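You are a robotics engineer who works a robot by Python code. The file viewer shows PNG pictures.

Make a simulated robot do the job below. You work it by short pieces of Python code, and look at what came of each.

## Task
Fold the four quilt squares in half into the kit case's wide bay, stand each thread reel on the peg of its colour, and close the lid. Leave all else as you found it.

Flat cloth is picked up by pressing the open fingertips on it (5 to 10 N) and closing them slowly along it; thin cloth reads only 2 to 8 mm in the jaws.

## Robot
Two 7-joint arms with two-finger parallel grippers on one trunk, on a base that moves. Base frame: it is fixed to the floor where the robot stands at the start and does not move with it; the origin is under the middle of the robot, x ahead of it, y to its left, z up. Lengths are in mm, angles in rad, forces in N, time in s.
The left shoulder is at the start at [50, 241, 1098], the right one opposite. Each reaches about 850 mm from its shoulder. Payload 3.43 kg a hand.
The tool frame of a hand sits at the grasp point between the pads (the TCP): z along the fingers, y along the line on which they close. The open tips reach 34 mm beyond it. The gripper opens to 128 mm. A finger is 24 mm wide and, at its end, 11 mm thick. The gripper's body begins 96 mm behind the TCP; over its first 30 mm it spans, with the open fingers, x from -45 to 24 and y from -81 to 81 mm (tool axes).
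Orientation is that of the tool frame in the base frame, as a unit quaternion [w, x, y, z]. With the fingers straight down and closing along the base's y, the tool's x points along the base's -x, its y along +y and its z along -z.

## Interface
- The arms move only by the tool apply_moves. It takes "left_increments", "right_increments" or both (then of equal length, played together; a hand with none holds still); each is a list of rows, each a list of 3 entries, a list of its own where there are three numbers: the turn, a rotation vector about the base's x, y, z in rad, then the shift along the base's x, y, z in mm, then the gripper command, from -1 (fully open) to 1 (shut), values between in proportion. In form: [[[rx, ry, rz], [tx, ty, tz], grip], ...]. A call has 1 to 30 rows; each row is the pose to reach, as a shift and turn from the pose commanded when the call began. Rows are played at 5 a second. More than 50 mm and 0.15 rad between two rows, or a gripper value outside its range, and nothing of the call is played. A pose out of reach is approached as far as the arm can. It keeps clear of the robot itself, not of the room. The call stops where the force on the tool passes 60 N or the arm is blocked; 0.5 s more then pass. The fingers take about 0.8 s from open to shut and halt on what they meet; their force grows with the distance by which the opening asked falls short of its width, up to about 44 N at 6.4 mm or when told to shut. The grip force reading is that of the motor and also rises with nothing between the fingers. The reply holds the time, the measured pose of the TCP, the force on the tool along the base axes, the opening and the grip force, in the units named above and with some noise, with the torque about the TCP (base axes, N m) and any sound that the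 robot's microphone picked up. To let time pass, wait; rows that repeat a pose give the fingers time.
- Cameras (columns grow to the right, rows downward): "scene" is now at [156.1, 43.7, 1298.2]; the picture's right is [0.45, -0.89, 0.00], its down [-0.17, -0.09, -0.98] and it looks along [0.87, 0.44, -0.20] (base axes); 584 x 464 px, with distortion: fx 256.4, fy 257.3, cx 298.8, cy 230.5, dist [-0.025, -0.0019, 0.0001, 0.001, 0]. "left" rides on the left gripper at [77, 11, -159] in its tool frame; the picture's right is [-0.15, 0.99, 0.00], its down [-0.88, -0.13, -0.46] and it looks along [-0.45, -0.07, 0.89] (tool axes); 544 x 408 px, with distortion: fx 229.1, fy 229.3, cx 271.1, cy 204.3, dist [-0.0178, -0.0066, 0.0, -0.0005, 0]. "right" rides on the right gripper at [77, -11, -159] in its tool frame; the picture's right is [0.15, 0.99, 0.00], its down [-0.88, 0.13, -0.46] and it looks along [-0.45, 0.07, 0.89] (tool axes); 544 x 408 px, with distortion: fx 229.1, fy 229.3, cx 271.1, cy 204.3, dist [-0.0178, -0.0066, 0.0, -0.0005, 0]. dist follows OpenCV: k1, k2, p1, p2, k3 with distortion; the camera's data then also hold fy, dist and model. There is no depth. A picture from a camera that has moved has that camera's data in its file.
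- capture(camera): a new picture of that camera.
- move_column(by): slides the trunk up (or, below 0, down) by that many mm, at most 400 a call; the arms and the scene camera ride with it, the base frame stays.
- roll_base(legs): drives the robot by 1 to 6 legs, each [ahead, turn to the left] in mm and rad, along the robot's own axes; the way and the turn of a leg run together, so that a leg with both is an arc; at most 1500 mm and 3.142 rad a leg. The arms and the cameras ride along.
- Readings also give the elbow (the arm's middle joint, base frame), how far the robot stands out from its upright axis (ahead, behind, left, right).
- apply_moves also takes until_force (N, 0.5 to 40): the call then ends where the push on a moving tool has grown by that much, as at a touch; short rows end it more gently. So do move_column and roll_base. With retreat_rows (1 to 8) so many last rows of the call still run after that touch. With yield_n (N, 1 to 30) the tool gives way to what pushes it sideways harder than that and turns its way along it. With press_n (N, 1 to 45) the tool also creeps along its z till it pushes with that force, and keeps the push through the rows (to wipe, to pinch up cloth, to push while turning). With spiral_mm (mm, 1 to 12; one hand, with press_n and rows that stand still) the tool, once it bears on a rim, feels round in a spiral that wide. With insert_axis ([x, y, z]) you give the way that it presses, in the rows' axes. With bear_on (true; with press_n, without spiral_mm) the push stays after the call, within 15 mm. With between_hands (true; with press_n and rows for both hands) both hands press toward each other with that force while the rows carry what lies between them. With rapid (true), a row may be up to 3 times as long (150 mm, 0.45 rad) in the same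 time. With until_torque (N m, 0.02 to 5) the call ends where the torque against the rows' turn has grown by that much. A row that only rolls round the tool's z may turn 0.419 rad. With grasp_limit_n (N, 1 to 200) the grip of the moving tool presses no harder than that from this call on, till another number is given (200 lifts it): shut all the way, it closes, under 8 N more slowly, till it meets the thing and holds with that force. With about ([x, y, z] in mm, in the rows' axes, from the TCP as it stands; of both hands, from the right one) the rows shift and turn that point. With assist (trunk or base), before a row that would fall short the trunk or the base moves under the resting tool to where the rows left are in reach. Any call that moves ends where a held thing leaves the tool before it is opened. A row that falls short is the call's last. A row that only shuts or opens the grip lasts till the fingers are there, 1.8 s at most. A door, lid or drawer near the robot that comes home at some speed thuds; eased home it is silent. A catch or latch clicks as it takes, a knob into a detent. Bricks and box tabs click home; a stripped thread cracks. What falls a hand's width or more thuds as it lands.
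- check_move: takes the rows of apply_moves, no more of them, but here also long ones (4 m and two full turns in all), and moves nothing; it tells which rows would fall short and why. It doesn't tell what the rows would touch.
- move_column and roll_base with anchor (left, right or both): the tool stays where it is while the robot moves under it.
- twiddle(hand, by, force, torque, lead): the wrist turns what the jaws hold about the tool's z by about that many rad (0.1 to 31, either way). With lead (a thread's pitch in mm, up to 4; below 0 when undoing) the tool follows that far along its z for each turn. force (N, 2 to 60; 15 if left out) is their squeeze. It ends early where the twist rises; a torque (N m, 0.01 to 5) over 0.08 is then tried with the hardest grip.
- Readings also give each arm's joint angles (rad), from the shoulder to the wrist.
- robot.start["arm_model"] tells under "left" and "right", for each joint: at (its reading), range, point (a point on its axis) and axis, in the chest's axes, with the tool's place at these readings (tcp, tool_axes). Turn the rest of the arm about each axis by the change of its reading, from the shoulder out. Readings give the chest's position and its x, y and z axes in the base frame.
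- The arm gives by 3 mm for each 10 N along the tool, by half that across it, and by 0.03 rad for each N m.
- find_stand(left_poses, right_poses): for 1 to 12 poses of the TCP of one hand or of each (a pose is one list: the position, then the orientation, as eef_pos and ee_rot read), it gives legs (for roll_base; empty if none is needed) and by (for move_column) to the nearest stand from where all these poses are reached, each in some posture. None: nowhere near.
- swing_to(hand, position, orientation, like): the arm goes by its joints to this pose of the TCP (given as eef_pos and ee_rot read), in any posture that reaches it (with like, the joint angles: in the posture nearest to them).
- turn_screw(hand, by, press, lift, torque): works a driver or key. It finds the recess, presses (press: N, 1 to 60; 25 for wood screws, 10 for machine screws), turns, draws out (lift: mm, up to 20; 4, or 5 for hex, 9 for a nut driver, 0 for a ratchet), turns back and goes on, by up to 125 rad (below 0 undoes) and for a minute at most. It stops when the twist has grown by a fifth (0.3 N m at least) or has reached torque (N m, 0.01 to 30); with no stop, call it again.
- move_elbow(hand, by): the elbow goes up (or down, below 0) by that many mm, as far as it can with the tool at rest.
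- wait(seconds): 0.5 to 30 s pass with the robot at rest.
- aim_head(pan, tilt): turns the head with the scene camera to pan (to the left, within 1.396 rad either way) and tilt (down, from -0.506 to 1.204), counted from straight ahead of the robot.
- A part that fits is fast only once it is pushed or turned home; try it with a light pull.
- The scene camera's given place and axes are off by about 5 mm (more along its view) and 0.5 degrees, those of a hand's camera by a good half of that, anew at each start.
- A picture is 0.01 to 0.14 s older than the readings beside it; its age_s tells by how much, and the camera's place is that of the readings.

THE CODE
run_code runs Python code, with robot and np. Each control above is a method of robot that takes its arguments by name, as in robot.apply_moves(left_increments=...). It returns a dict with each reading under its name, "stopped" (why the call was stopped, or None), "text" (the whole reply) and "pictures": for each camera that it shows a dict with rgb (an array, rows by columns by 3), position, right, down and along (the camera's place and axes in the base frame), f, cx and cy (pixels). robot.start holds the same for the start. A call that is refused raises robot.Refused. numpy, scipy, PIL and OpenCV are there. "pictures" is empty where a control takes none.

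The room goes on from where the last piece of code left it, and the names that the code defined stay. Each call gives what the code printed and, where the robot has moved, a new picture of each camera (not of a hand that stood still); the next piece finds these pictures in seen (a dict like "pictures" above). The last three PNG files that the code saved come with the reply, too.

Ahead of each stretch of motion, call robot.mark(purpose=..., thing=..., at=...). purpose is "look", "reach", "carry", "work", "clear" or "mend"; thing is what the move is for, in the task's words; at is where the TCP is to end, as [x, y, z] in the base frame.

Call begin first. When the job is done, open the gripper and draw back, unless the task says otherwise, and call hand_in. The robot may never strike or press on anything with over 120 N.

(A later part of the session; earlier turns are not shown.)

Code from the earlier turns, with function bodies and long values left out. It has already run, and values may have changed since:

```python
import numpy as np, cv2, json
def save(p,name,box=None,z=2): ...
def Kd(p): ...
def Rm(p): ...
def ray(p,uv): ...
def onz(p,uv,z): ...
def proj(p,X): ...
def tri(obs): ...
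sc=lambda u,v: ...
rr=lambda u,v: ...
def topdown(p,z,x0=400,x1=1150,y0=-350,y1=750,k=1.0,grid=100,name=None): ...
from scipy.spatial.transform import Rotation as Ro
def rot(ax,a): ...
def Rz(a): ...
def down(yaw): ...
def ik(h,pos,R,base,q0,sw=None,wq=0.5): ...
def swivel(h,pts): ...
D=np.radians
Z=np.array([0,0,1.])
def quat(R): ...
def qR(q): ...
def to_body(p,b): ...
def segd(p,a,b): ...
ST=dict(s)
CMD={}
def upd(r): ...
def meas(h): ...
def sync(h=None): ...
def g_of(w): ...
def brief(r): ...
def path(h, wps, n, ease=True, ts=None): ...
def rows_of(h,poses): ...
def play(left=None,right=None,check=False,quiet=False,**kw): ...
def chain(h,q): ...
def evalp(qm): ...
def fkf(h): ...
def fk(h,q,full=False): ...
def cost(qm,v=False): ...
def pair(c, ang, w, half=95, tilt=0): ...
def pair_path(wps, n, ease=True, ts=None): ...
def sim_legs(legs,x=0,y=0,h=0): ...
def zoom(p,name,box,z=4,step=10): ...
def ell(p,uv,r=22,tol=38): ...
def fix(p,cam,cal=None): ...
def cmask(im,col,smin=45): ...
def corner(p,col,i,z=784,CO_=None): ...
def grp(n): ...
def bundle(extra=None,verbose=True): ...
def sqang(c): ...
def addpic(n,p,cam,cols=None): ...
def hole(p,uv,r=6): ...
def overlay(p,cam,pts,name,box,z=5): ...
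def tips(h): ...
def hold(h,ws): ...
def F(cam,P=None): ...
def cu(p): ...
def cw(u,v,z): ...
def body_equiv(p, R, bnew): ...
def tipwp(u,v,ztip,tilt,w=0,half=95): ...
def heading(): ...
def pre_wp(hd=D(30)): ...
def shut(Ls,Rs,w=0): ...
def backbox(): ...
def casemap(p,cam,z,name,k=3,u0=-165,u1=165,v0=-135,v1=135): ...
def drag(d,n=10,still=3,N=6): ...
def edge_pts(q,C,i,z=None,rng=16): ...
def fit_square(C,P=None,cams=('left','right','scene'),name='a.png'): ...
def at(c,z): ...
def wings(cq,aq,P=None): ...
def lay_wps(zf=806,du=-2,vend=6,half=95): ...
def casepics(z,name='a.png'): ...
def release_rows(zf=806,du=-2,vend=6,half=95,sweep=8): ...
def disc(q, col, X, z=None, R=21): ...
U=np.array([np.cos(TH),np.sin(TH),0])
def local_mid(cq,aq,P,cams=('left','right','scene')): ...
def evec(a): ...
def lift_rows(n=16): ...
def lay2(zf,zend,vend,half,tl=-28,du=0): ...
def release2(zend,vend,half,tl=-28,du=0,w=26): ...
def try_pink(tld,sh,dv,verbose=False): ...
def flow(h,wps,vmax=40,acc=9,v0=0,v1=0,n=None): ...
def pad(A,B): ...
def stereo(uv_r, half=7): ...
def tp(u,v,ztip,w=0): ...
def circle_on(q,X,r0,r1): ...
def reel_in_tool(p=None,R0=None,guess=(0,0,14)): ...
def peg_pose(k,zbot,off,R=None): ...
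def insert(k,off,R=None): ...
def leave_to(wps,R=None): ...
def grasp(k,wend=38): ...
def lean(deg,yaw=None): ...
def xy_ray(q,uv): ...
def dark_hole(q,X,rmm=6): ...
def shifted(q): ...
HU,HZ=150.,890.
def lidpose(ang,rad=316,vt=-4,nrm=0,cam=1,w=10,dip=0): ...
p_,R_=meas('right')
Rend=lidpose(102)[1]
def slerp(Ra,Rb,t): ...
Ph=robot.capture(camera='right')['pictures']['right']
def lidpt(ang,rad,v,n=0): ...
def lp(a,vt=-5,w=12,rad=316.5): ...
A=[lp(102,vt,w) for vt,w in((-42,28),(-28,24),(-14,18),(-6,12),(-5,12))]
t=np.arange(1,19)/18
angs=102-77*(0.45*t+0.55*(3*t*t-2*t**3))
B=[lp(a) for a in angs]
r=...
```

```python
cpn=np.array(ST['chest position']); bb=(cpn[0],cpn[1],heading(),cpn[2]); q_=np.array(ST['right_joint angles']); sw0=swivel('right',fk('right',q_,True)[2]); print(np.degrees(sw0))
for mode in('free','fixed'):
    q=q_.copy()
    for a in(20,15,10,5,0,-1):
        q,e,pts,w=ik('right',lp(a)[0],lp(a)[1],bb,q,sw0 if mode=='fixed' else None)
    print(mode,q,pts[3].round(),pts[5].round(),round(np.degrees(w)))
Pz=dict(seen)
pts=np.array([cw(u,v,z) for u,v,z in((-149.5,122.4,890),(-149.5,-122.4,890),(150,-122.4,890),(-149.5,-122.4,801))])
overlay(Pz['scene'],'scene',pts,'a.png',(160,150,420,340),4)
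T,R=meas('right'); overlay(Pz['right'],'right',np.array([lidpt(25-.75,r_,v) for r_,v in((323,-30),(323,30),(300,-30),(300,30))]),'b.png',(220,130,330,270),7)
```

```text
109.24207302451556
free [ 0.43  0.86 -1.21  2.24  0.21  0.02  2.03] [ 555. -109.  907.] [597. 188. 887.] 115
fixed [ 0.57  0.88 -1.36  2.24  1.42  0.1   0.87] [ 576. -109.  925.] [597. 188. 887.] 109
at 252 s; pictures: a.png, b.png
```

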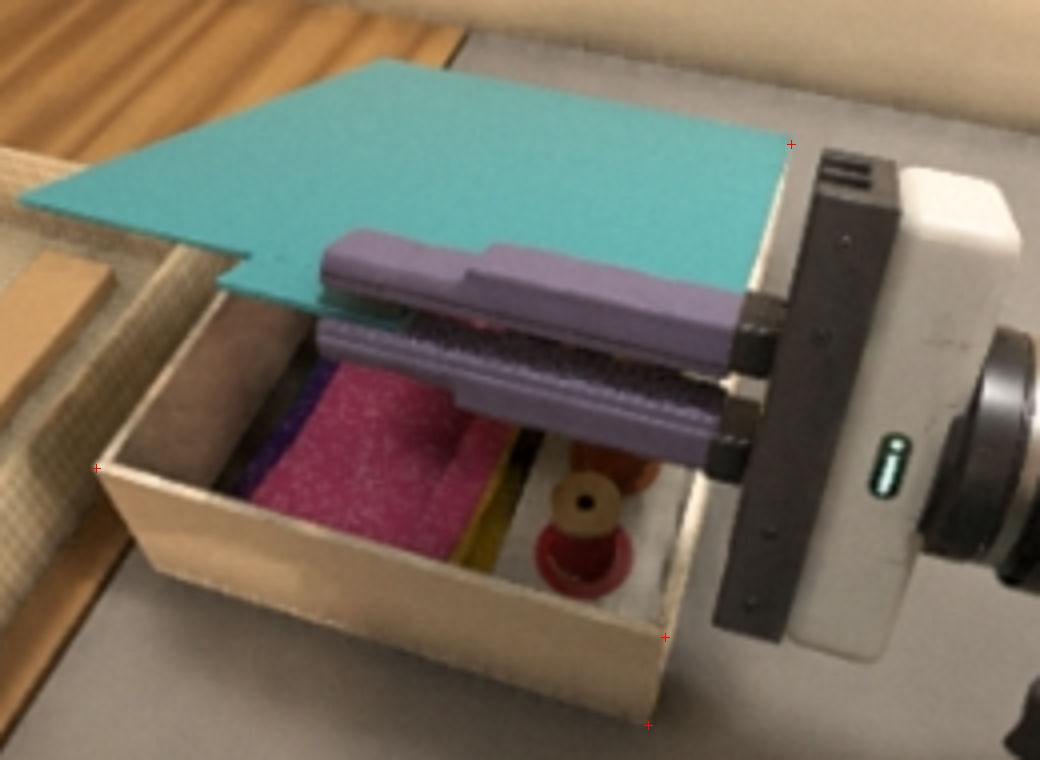

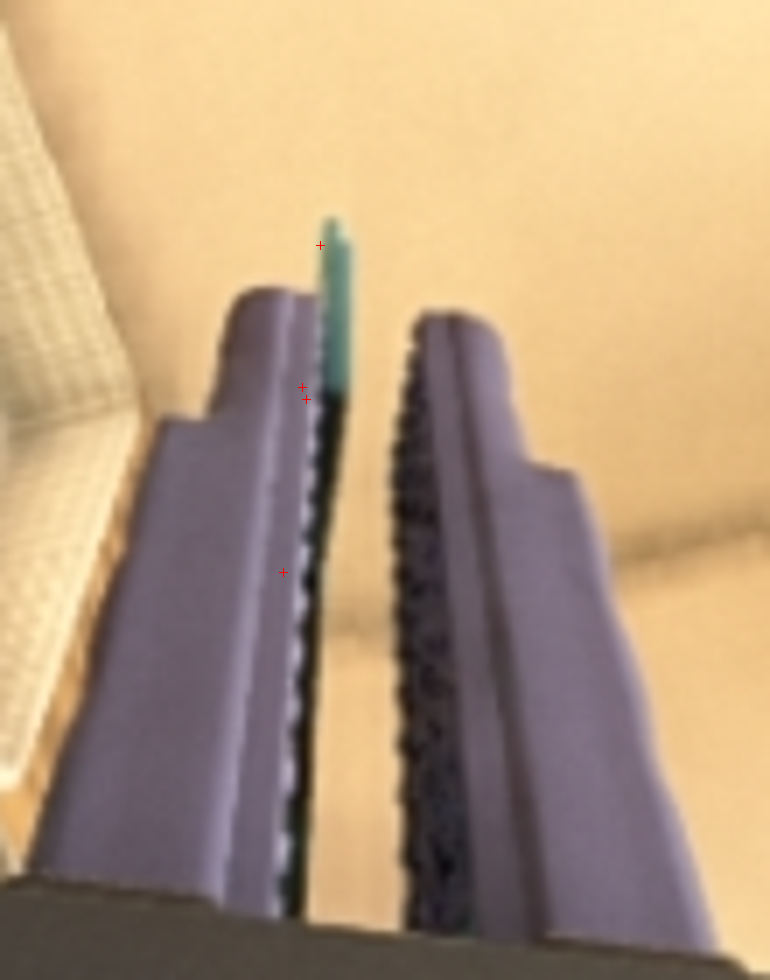

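```python
robot.mark(purpose='work',thing='lid',at=lp(0)[0].tolist())
r=play(right=[lp(a) for a in(23.5,20.5,17,13.5,10.5,8,6,4.5)]); print(r['right_elbow'])
if not r['stopped']:
    r=play(right=[lp(a) for a in(3.7,2.9,2.2,1.6,1.1,.7,.35,0,-.3)],until_force=6); print(r['right_elbow'],cu(meas('right')[0]))
Pz={c:robot.capture(camera=c)['pictures'][c] for c in('scene','right','left')}
overlay(Pz['scene'],'scene',pts_:=np.array([cw(u,v,z) for u,v,z in((-149.5,122.4,890),(-149.5,-122.4,890),(150,-122.4,890),(-149.5,-122.4,801))]),'a.png',(160,150,420,360),4)
zoom(Pz['right'],'b.png',(200,130,340,270),7); zoom(Pz['left'],'c.png',(0,130,200,300),5)
```

```text
t 254.0 stopped None
 left [572.8, 780.4, 1014.9] yaw -177.3 z [ 0.34  0.02 -0.94] F [0.3, 1.4, 2.3] w 50.7 g 0.1 q [ 1.79  1.64 -1.27  2.17  1.73 -1.68  0.39]
 right [618.2, 423.2, 915.9] yaw 174.9 z [0.09 1.   0.  ] F [-1.9, -1.6, -0.6] w 11.4 g 1.1 q [ 0.48  0.87 -1.19  2.32  0.31 -0.05  2.09]
 base [310.0, 309.2, 0.224] chest [309.6, 310.8, 1100.7] ["right joints allow a turn about the tool's z of: [2.094, -6.283]", 'stops so far: 1']
[563.0, -111.0, 915.0]
t 255.9 stopped stopped in row 7 (right hand): the force on the tool changed by as much as was asked; the commanded pose now lies on the row's line, as far along as the tool got
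 left [572.6, 780.4, 1014.9] yaw -177.3 z [ 0.34  0.02 -0.94] F [0.4, 1.5, 2.3] w 50.7 g 0.0 q [ 1.79  1.64 -1.27  2.17  1.73 -1.68  0.39]
 right [617.9, 423.4, 901.4] yaw 175.0 z [0.09 1.   0.01] F [-1.3, -2.3, 3.6] w 11.7 g 1.7 q [ 0.45  0.87 -1.2   2.28  0.27 -0.01  2.03]
 base [310.0, 309.2, 0.224] chest [309.4, 310.7, 1100.7] ["right joints allow a turn about the tool's z of: [2.269, -6.283]", 'stops so far: 1', "stopped in row 7 (right hand): the force on the tool changed by as much as was asked; the commanded pose now lies on the row's line, as far along as the tool got"]
[559.0, -110.0, 911.0] [-166.2  -39.   901.4]
at 256 s; pictures: scene, right, a.png, b.png, c.png
```

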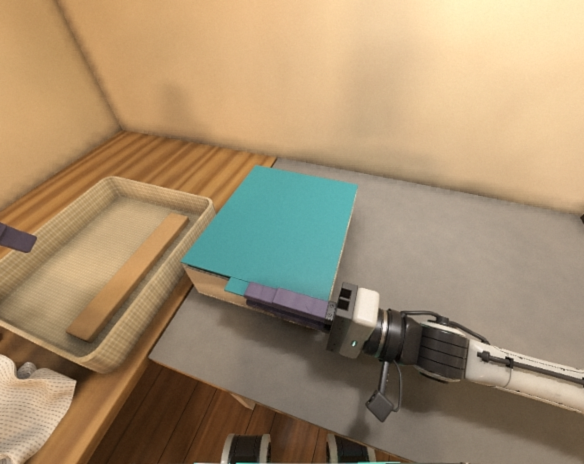

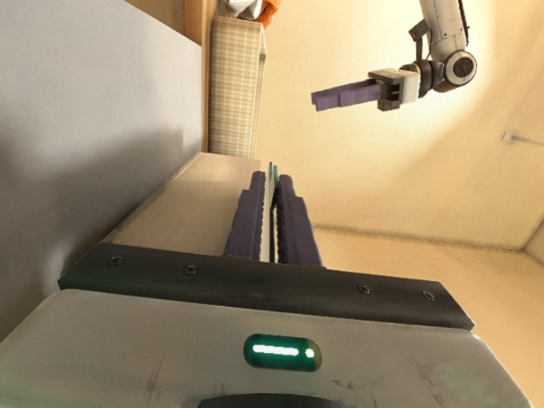

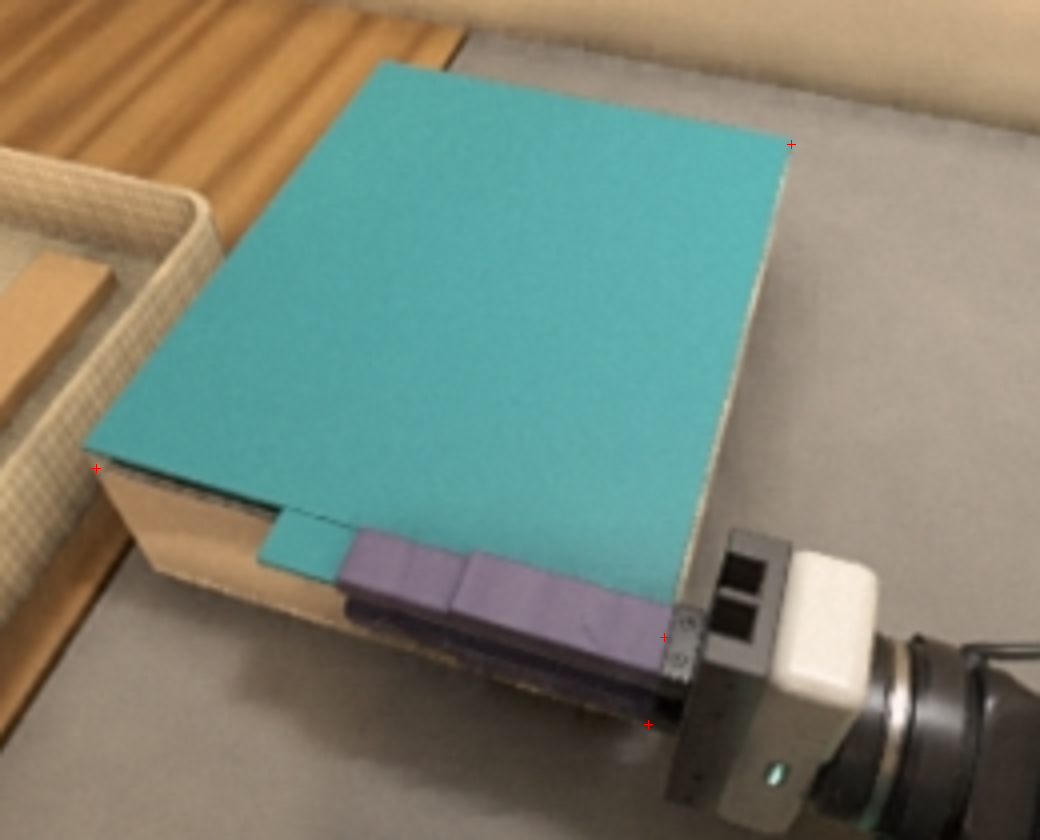

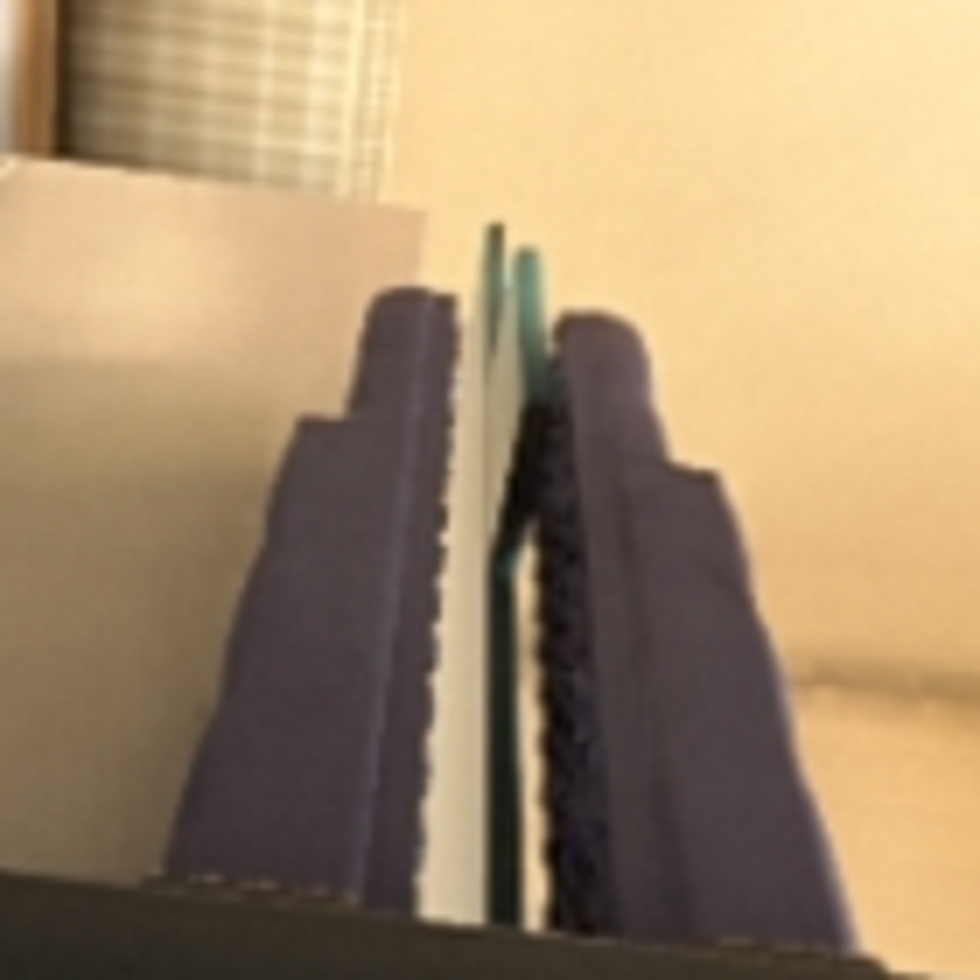

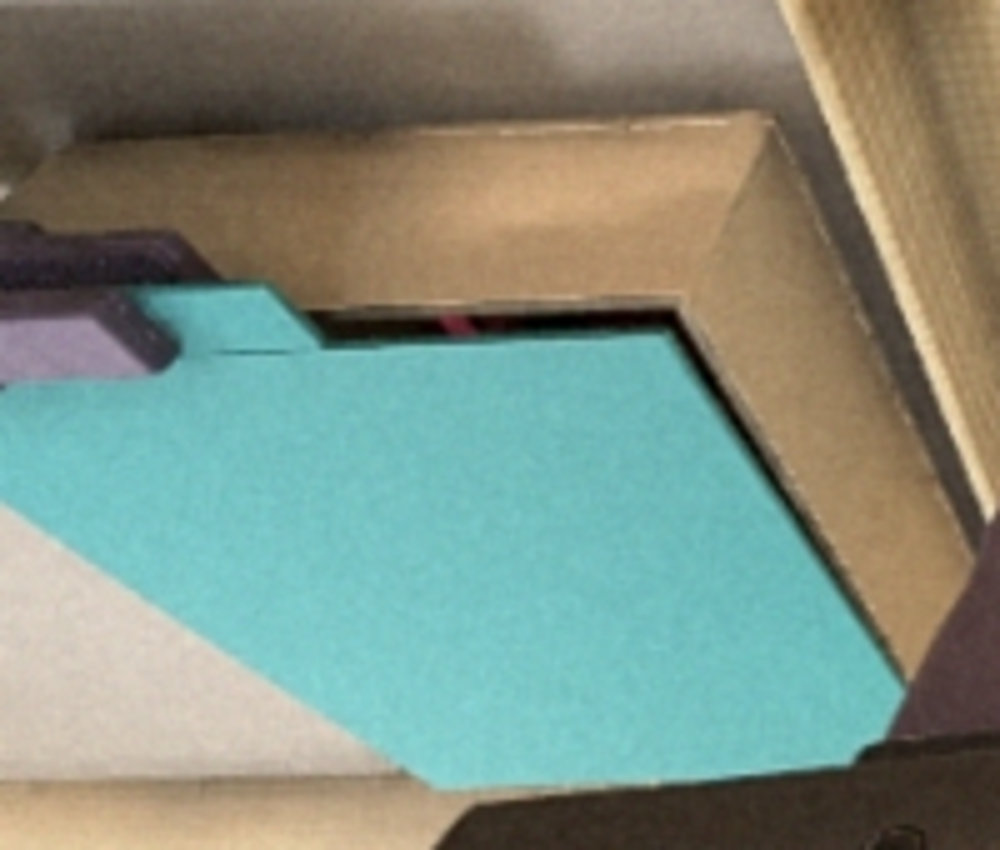

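```python
def press_pose(zc,roll,dip,u=-165.3,vt=-5,w=12):
    R=lidpose(roll,dip=dip)[1]; return (cw(u,vt,zc)-34*R[:,2],R,w)
A=[press_pose(z,ro,di) for z,ro,di in((901.5,3.5,1.5),(900.5,6,3.5),(898.5,6,4),(896.5,6,4),(894.5,6,4),(892.5,6,4),(890.5,6,4),(888.5,6,4),(887,6,4))]
print('body low',min((A[-1][0]+A[-1][1]@[x,y,z])[2] for x in(-26,26) for y in(-83,83) for z in(-96,-150)))
r=play(right=A,check=True)
if 'every row' in r['text']:
    robot.mark(purpose='work',thing='lid',at=A[-1][0].tolist())
    r=play(right=A,until_force=35); print(r['text'][-400:]); T,R=meas('right'); print(cu(T+34*R[:,2]))
    Pz={c:robot.capture(camera=c)['pictures'][c] for c in('scene','right','left')}
    overlay(Pz['scene'],'scene',pts_,'a.png',(160,150,420,360),4); zoom(Pz['right'],'b.png',(200,130,340,270),7); zoom(Pz['left'],'c.png',(0,130,200,300),5)
```

```text
body low 810.9566831464298
every row is in reach
t 258.0 stopped None
 left [572.2, 780.1, 1015.1] yaw -177.3 z [ 0.34  0.02 -0.94] F [0.5, 0.9, 2.6] w 50.7 g 0.0 q [ 1.79  1.64 -1.27  2.17  1.73 -1.68  0.39]
 right [617.7, 423.3, 894.8] yaw 175.2 z [ 0.08  1.   -0.05] F [-2.2, -3.3, 11.9] w 12.5 g 5.2 q [ 0.53  0.88 -1.25  2.29  0.34 -0.07  2.08]
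 base [310.0, 309.2, 0.224] chest [309.1, 310.5, 1100.7] ["right joints allow a turn about the tool's z of: [2.269, -6.283]", 'heard: click', 'stops so far: 1']
0, -110.0, 921.0]
right joints allow a turn about the tool's z of: [2.269, -6.283]
trunk travel left (down, up): [-272.0, 129.0]
robot x, y, heading: [310.0, 309.2, 0.224]
stands out: [390.0, 280.0, 610.0, 530.0]
chest position: [309.1, 310.5, 1100.7]
chest axes: [[0.9754, 0.2205, 0.0007], [-0.2205, 0.9754, 0.0003], [-0.0006, -0.0005, 1.0]]
head pan, tilt: [0.0, 0.852]
heard: click
stops so far: 1
[-166.8   -5.2  893. ]
at 258 s; pictures: scene, right, a.png, b.png, c.png
```

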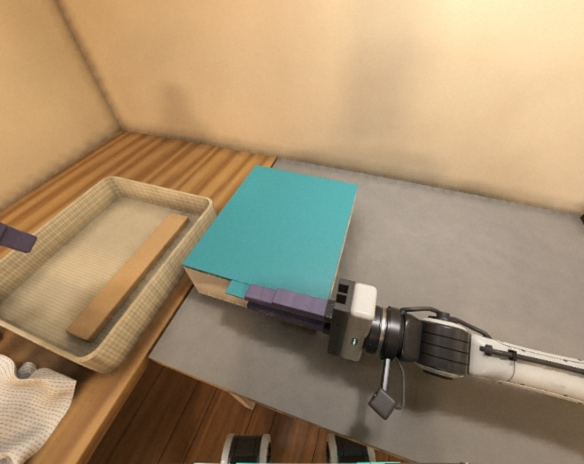

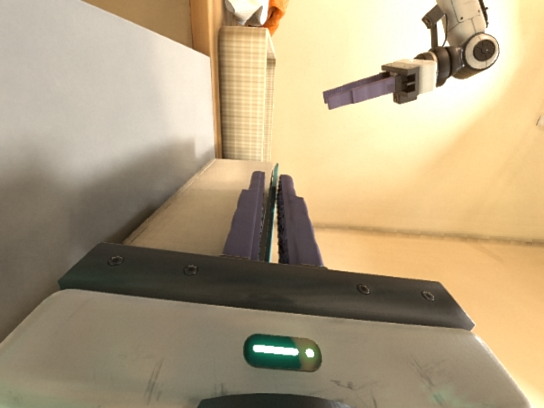

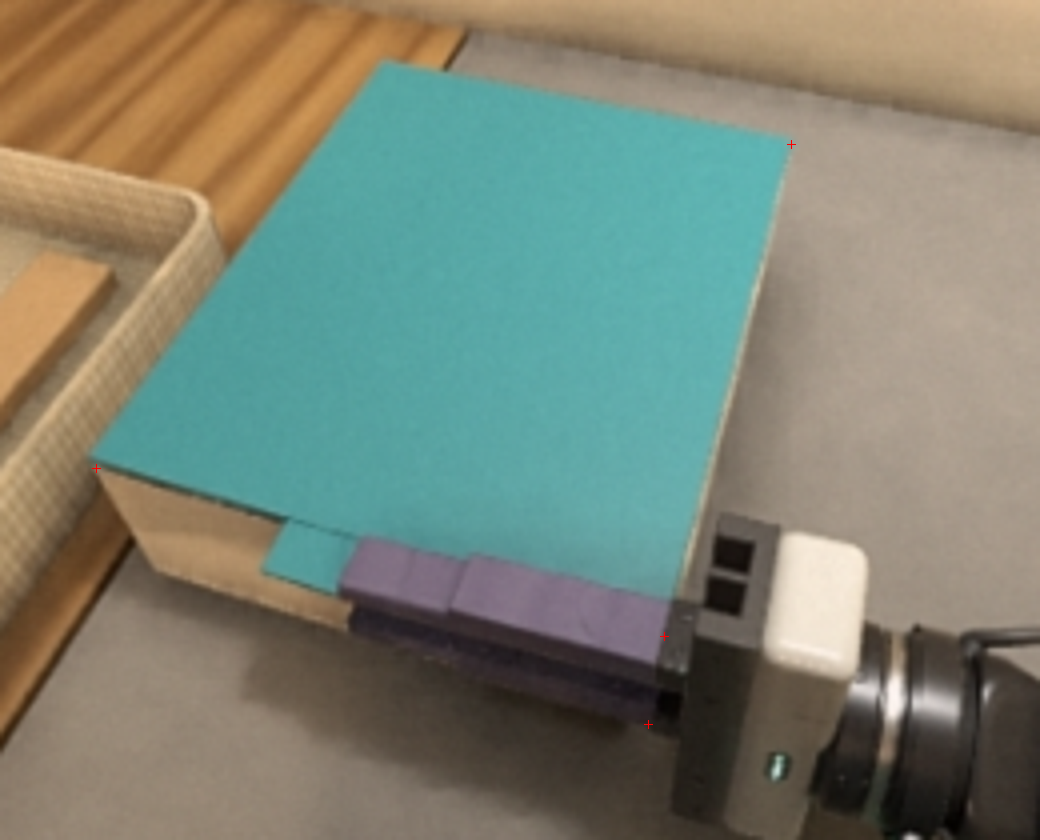

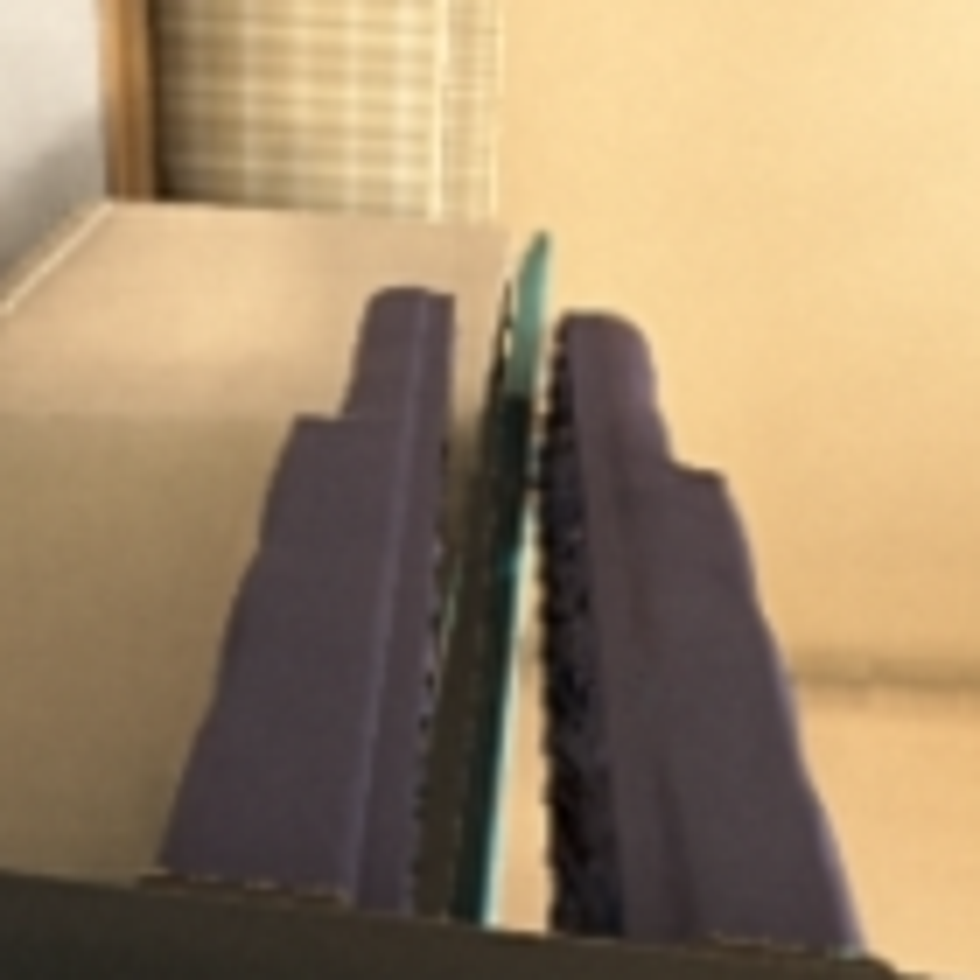

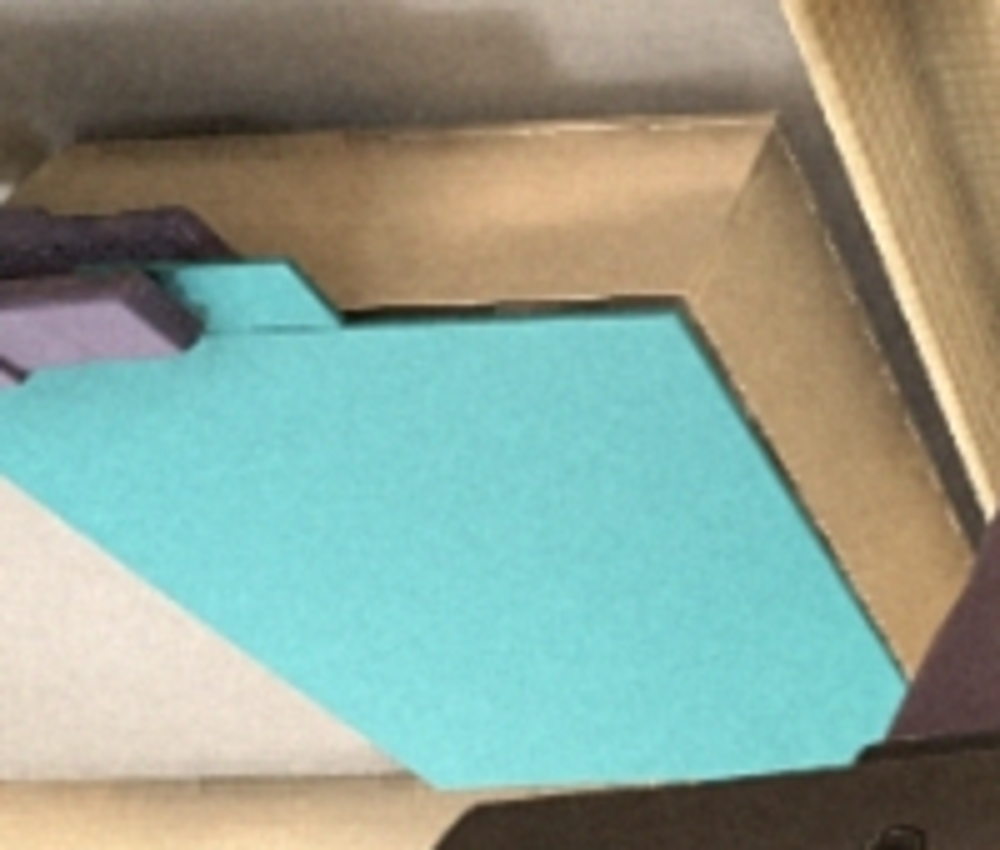

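```python
CMD['right']=list(A[-1])
A=[press_pose(z,6,4.5) for z in(885.5,884,882.8,882)]
robot.mark(purpose='work',thing='lid',at=A[-1][0].tolist())
r=play(right=A,until_force=22); T,R=meas('right'); print(cu(T+34*R[:,2]))
if not r['stopped']: CMD['right']=list(A[-1])
Pz={c:robot.capture(camera=c)['pictures'][c] for c in('scene','right','left')}
overlay(Pz['scene'],'scene',pts_,'a.png',(160,150,420,360),4); zoom(Pz['right'],'b.png',(200,130,340,270),7); zoom(Pz['left'],'c.png',(0,130,200,300),5)
```

```text
t 259.1 stopped None
 left [572.3, 780.0, 1015.3] yaw -177.3 z [ 0.34  0.02 -0.94] F [0.3, 0.9, 2.6] w 50.7 g 0.1 q [ 1.79  1.64 -1.27  2.17  1.73 -1.68  0.39]
 right [617.7, 423.3, 891.3] yaw 175.4 z [ 0.07  0.99 -0.06] F [-1.8, -3.4, 13.4] w 12.5 g 5.4 q [ 0.53  0.88 -1.26  2.28  0.34 -0.06  2.08]
 base [310.0, 309.2, 0.224] chest [309.1, 310.4, 1100.7] ["right joints allow a turn about the tool's z of: [2.269, -6.283]", 'stops so far: 1']
[-166.9   -5.2  889.3]
at 259 s; pictures: scene, right, a.png, b.png, c.png
```

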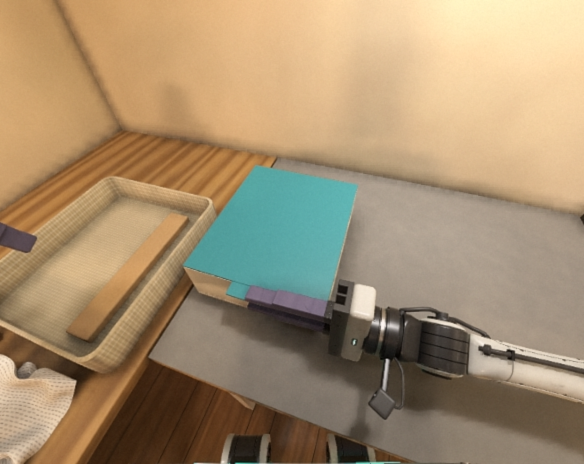

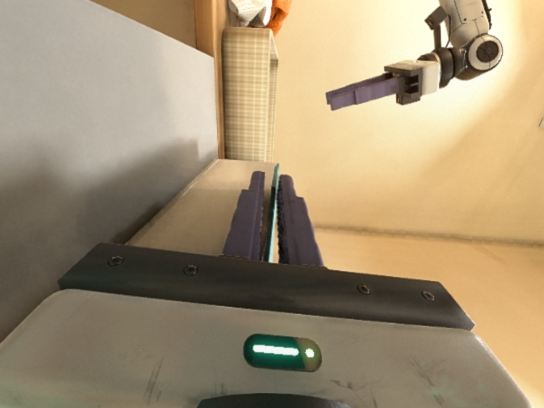

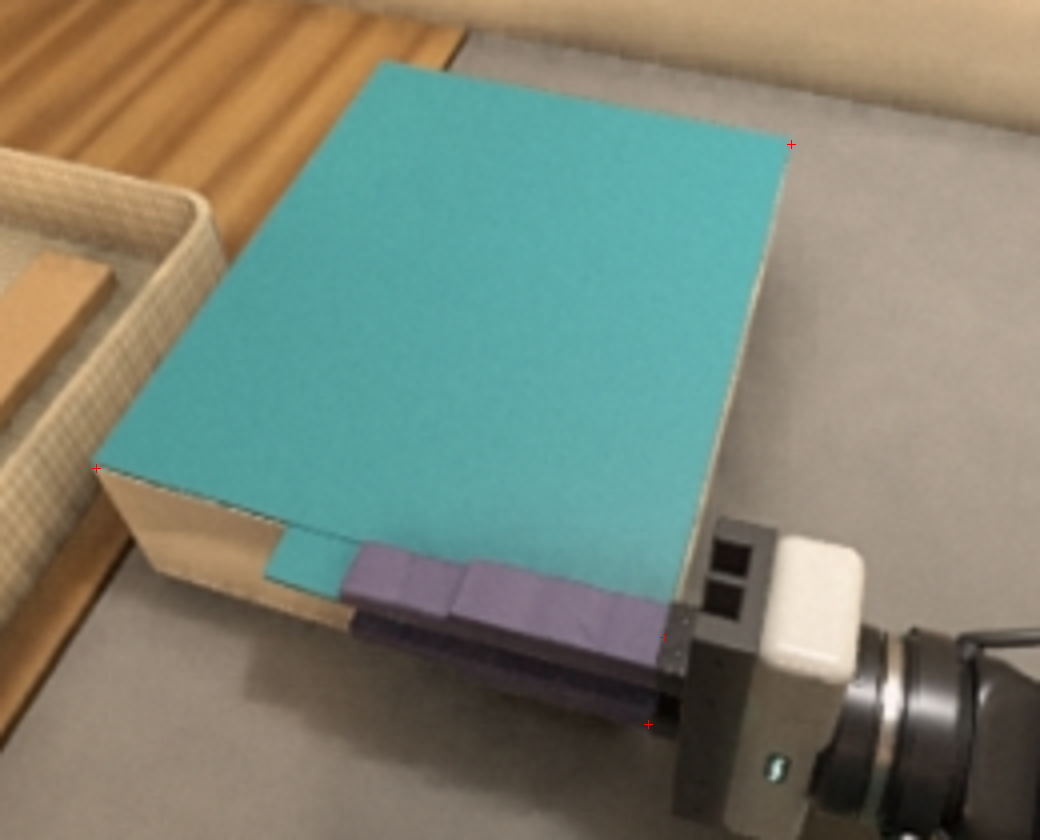

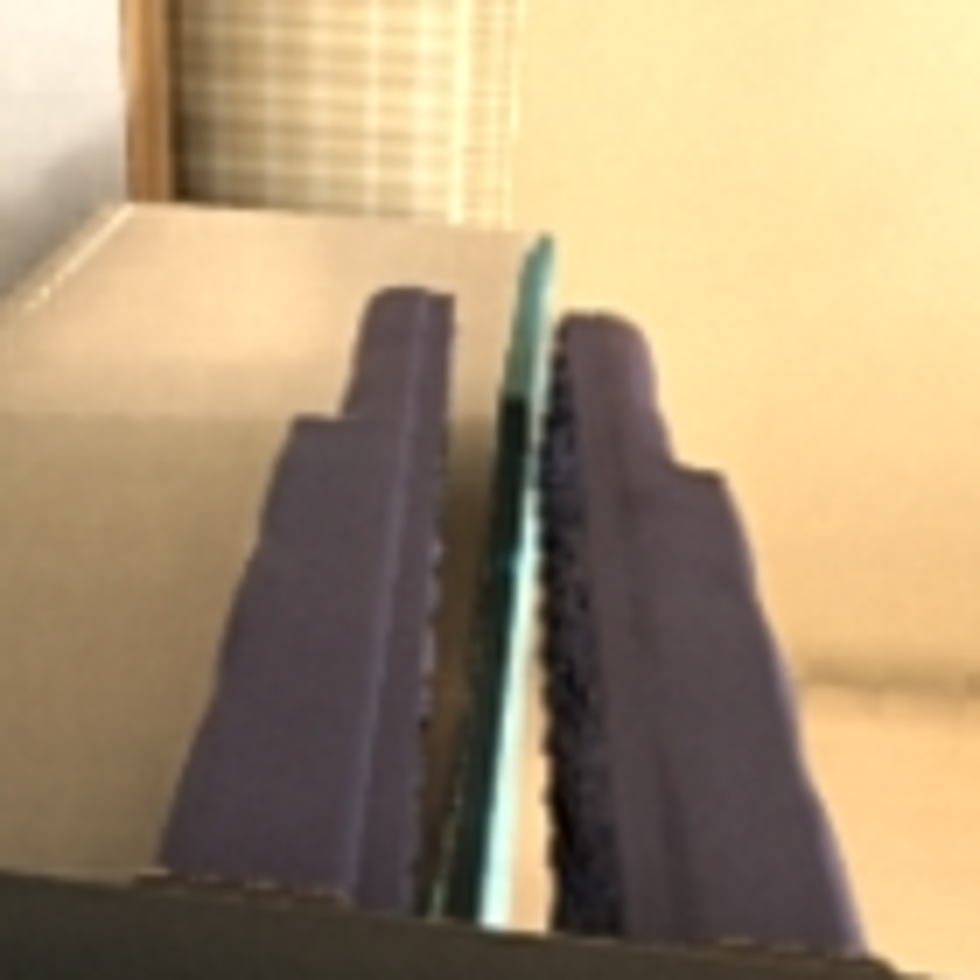

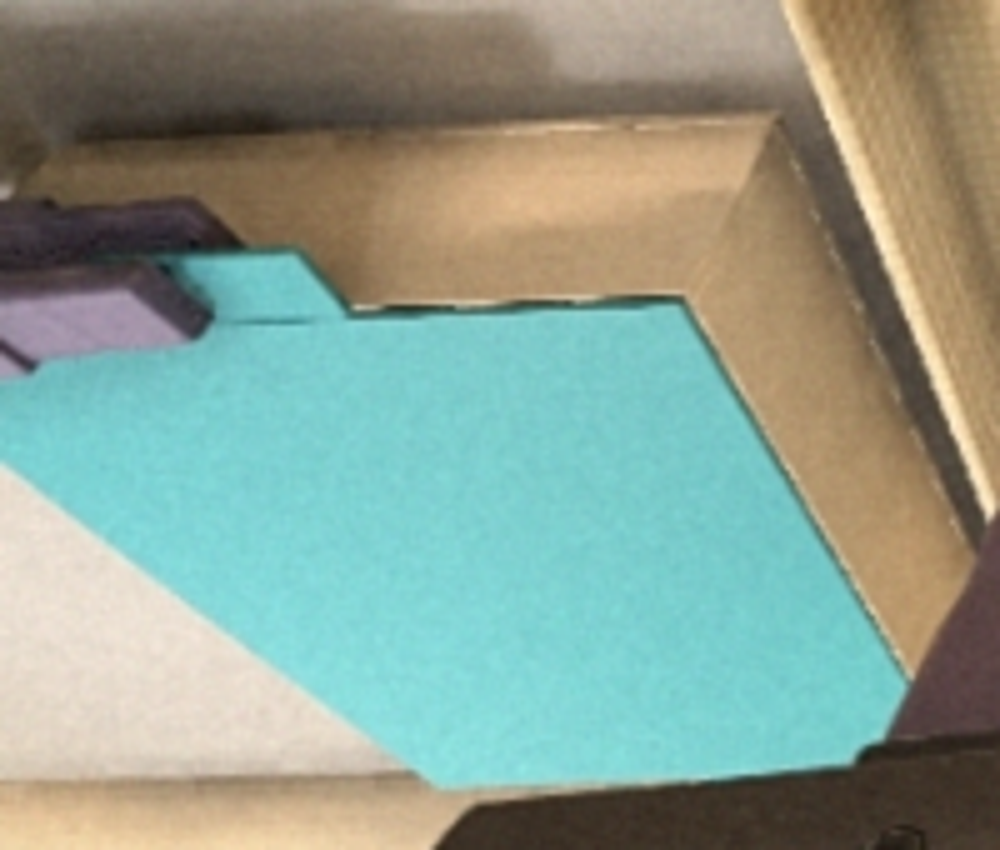

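```python
A0=[press_pose(887,5,4,w=24),press_pose(891,4,4,u=-168,w=30)]
keep=list(CMD['right']); CMD['right']=list(A0[-1])
A=flow('right',[press_pose(896,3,8,u=-176,vt=-48,w=34),press_pose(945,0,25,u=-160,vt=-105,w=70),(cw(-70,-290,1010),lidpose(0,dip=55)[1],128)],vmax=36,v0=6); CMD['right']=keep
RR=A0+A; LL=[(CMD['left'][0],CMD['left'][1],w) for w in np.linspace(56,128,len(RR))]
print([(cu(p+34*R[:,2]).round().tolist(),round(w)) for p,R,w in RR])
r=play(LL,RR,check=True)
if 'every row' in r['text']:
    robot.mark(purpose='clear',thing='lid',at=RR[-1][0].tolist())
    r=play(LL,RR)
    Pz={c:robot.capture(camera=c)['pictures'][c] for c in('scene','right','left')}
    overlay(Pz['scene'],'scene',pts_,'a.png',(160,150,420,360),4); zoom(Pz['left'],'c.png',(0,130,200,300),5)
```

```text
[([-165.0, -5.0, 887.0], 24), ([-168.0, -5.0, 891.0], 30), ([-171.0, -15.0, 891.0], 31), ([-175.0, -32.0, 893.0], 32), ([-175.0, -57.0, 900.0], 39), ([-170.0, -76.0, 918.0], 51), ([-164.0, -92.0, 936.0], 62), ([-156.0, -115.0, 949.0], 74), ([-145.0, -142.0, 960.0], 85), ([-130.0, -172.0, 969.0], 96), ([-112.0, -203.0, 976.0], 107), ([-96.0, -230.0, 981.0], 116), ([-82.0, -251.0, 982.0], 122), ([-74.0, -265.0, 982.0], 126), ([-70.0, -270.0, 982.0], 128)]
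right hand would fall short: row 6, 7, 8, 9, 10, 11, 12, 13, 14, 15 (row 6: joint 4 at its end (1 is at the shoulder); short by 15.0 mm and 0.052 rad; another posture of the arm reaches the last pose; with assist the robot looks for a place from which the rows are in reach)
at 259 s; pictures: scene
```

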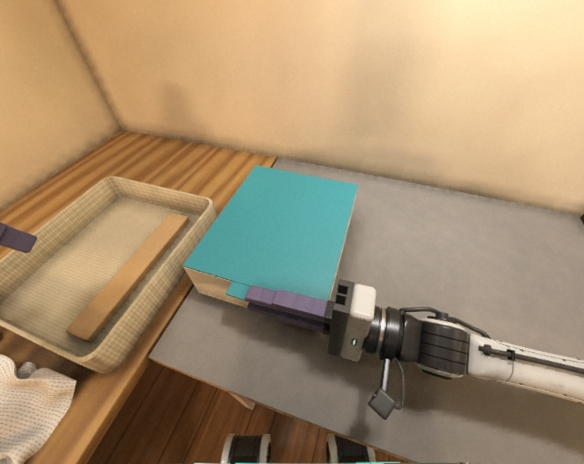

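```python
keep=list(CMD['right']); CMD['right']=list(A0[-1])
A=flow('right',[press_pose(893,3,3,u=-174,vt=-60,w=34),press_pose(897,2,3,u=-172,vt=-150,w=44),press_pose(925,0,12,u=-90,vt=-225,w=90),press_pose(965,0,28,u=-10,vt=-280,w=128)],vmax=36,v0=6); CMD['right']=keep
RR=A0+A; LL=[(CMD['left'][0],CMD['left'][1],w) for w in np.linspace(56,128,len(RR))]
q=np.array(ST['right_joint angles']); el=[]
for p,R,w in RR:
    q,e,pts,sw_=ik('right',p,R,bb,q); el.append(pts[3])
print([(cu(p+34*R[:,2]).round().tolist(),round(w)) for p,R,w in RR]); print(np.round(el).tolist())
r=play(LL,RR,check=True)
if 'every row' in r['text'] and min(e_[2] for e_ in el if e_[1]>-300)>875:
    robot.mark(purpose='clear',thing='lid',at=RR[-1][0].tolist())
    r=play(LL,RR); print(r['right_elbow'])
    Pz={c:robot.capture(camera=c)['pictures'][c] for c in('scene','right','left')}
    overlay(Pz['scene'],'scene',pts_,'a.png',(160,150,420,360),4); zoom(Pz['left'],'c.png',(0,130,200,300),5)
```

```text
[([-165.0, -5.0, 887.0], 24), ([-168.0, -5.0, 891.0], 30), ([-170.0, -15.0, 891.0], 31), ([-172.0, -33.0, 892.0], 32), ([-174.0, -60.0, 893.0], 34), ([-174.0, -93.0, 894.0], 38), ([-173.0, -127.0, 895.0], 41), ([-169.0, -161.0, 898.0], 49), ([-147.0, -186.0, 906.0], 64), ([-120.0, -205.0, 914.0], 76), ([-92.0, -223.0, 924.0], 89), ([-68.0, -242.0, 935.0], 101), ([-44.0, -259.0, 947.0], 112), ([-26.0, -270.0, 956.0], 120), ([-15.0, -277.0, 962.0], 126), ([-10.0, -280.0, 965.0], 128)]
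[[571.0, -110.0, 921.0], [570.0, -110.0, 920.0], [564.0, -120.0, 925.0], [553.0, -136.0, 936.0], [538.0, -158.0, 957.0], [521.0, -182.0, 989.0], [507.0, -200.0, 1027.0], [497.0, -210.0, 1068.0], [489.0, -214.0, 1101.0], [483.0, -215.0, 1123.0], [479.0, -214.0, 1142.0], [475.0, -211.0, 1160.0], [476.0, -207.0, 1178.0], [479.0, -202.0, 1192.0], [483.0, -198.0, 1203.0], [485.0, -195.0, 1209.0]]
every row is in reach
t 262.7 stopped None
 left [572.9, 780.6, 1014.8] yaw -177.3 z [ 0.34  0.02 -0.94] F [0.6, 1.5, 2.2] w 127.7 g 0.1 q [ 1.79  1.64 -1.27  2.17  1.73 -1.68  0.39]
 right [749.4, 139.7, 979.5] yaw 174.8 z [ 0.08  0.88 -0.48] F [-2.1, -0.4, 0.3] w 125.6 g 0.1 q [-0.02  2.06 -0.36  2.04  0.11  0.83  2.85]
 base [310.0, 309.2, 0.224] chest [309.5, 310.8, 1100.5] ["left joints allow a turn about the tool's z of: [3.316, -2.618]", "right joints allow a turn about the tool's z of: [0.698, -6.283]", 'stops so far: 1']
[493.0, -179.0, 1239.0]
at 263 s; pictures: scene, right, left, a.png, c.png
```

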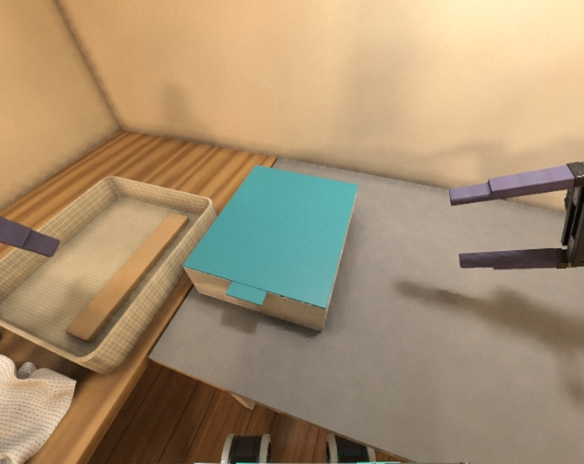

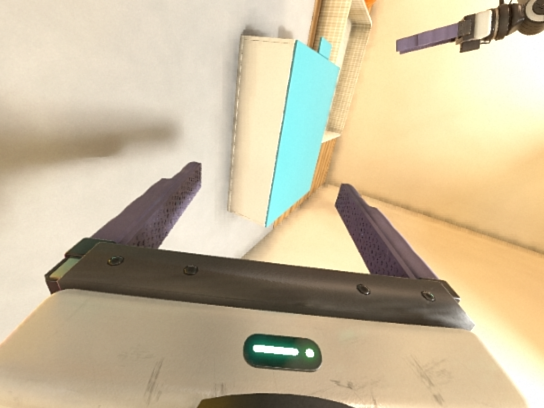

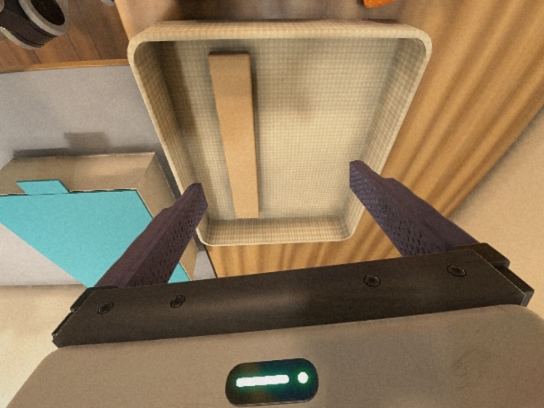

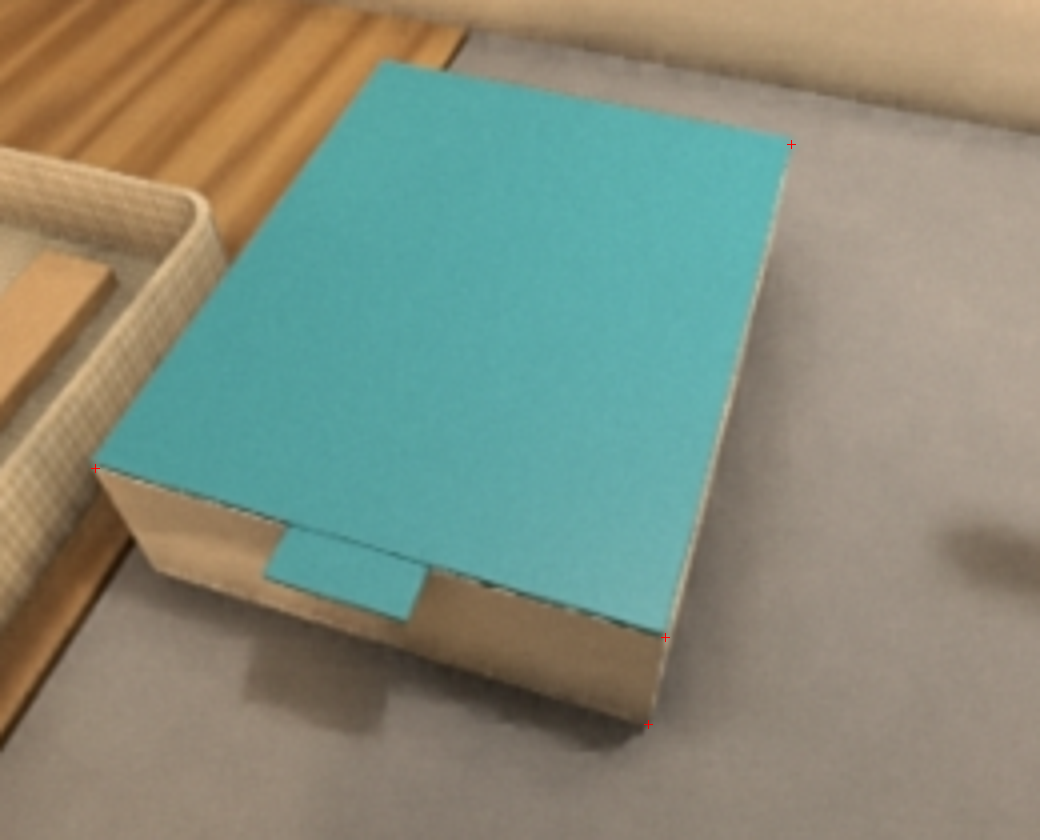

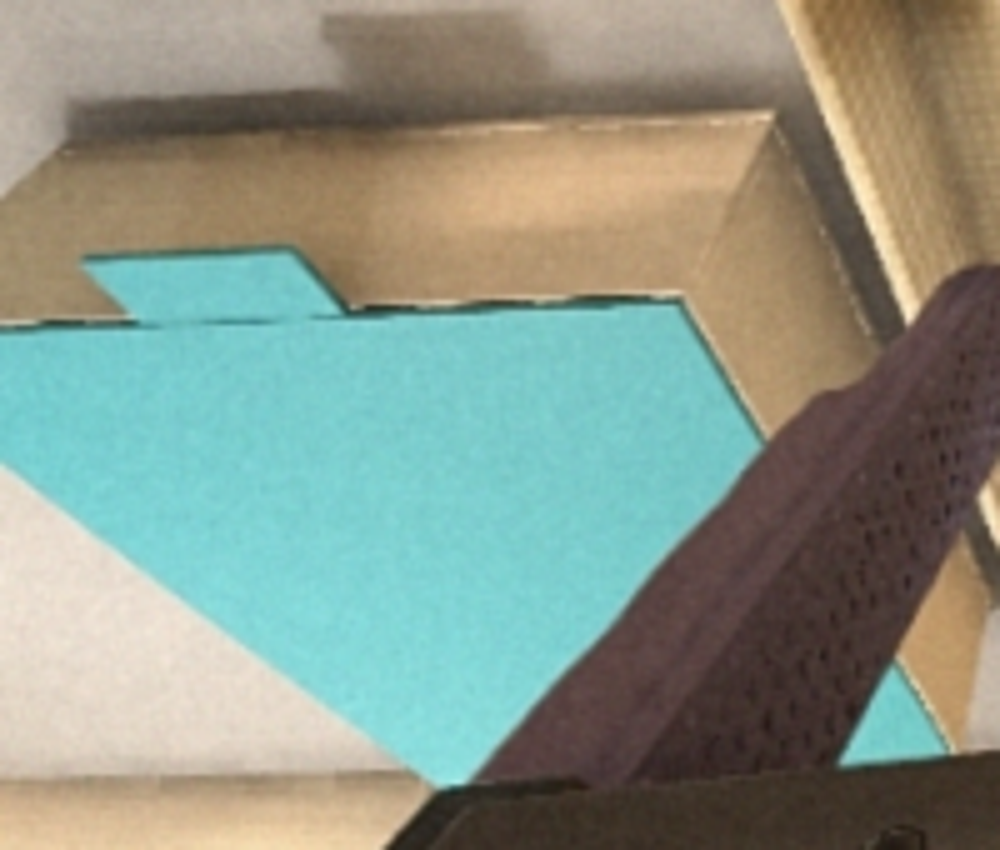

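```python
zz=zoom(Pz['right'],'a.png',(215,20,355,240),5)
q=fix(Pz['right'],'right')
overlay(Pz['right'],'right',np.array([cw(u,-122.4,z) for u in(-149.5,0,150) for z in(890,894)]),'b.png',(240,25,340,235),5)
```

```text
at 263 s; pictures: a.png, b.png
```

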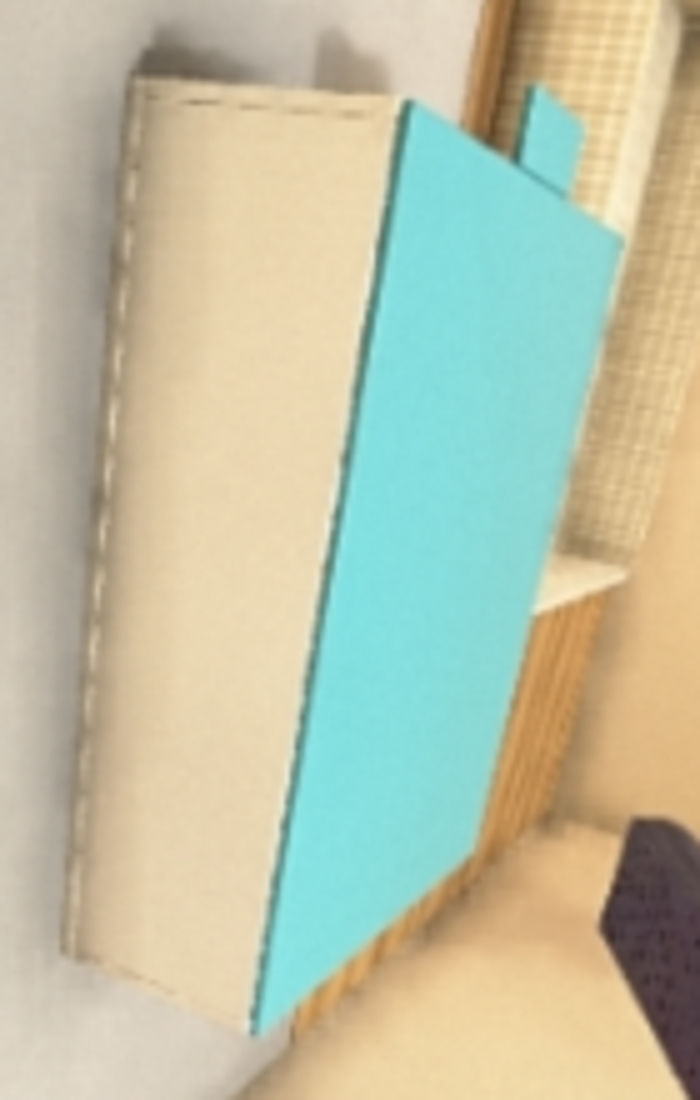

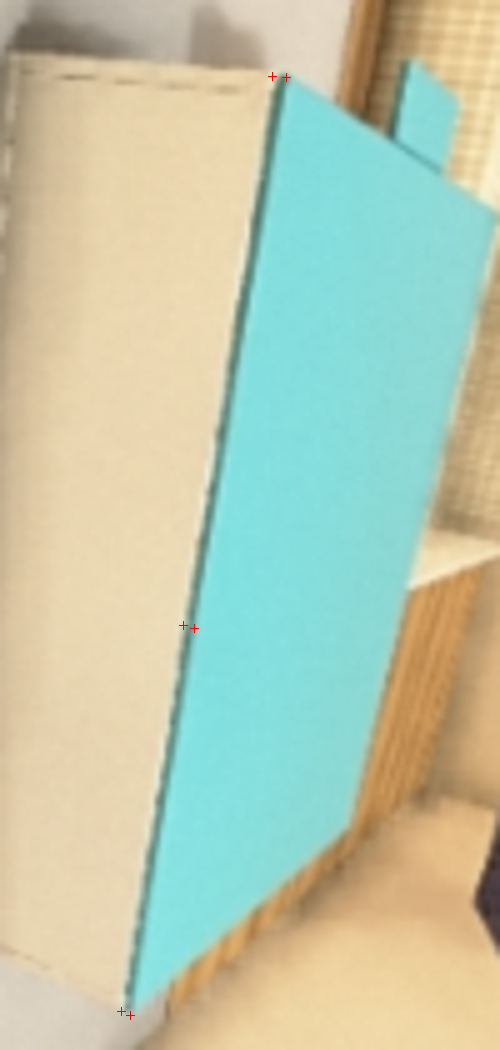

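Request:
hand_in()

```text
Handed in.
```

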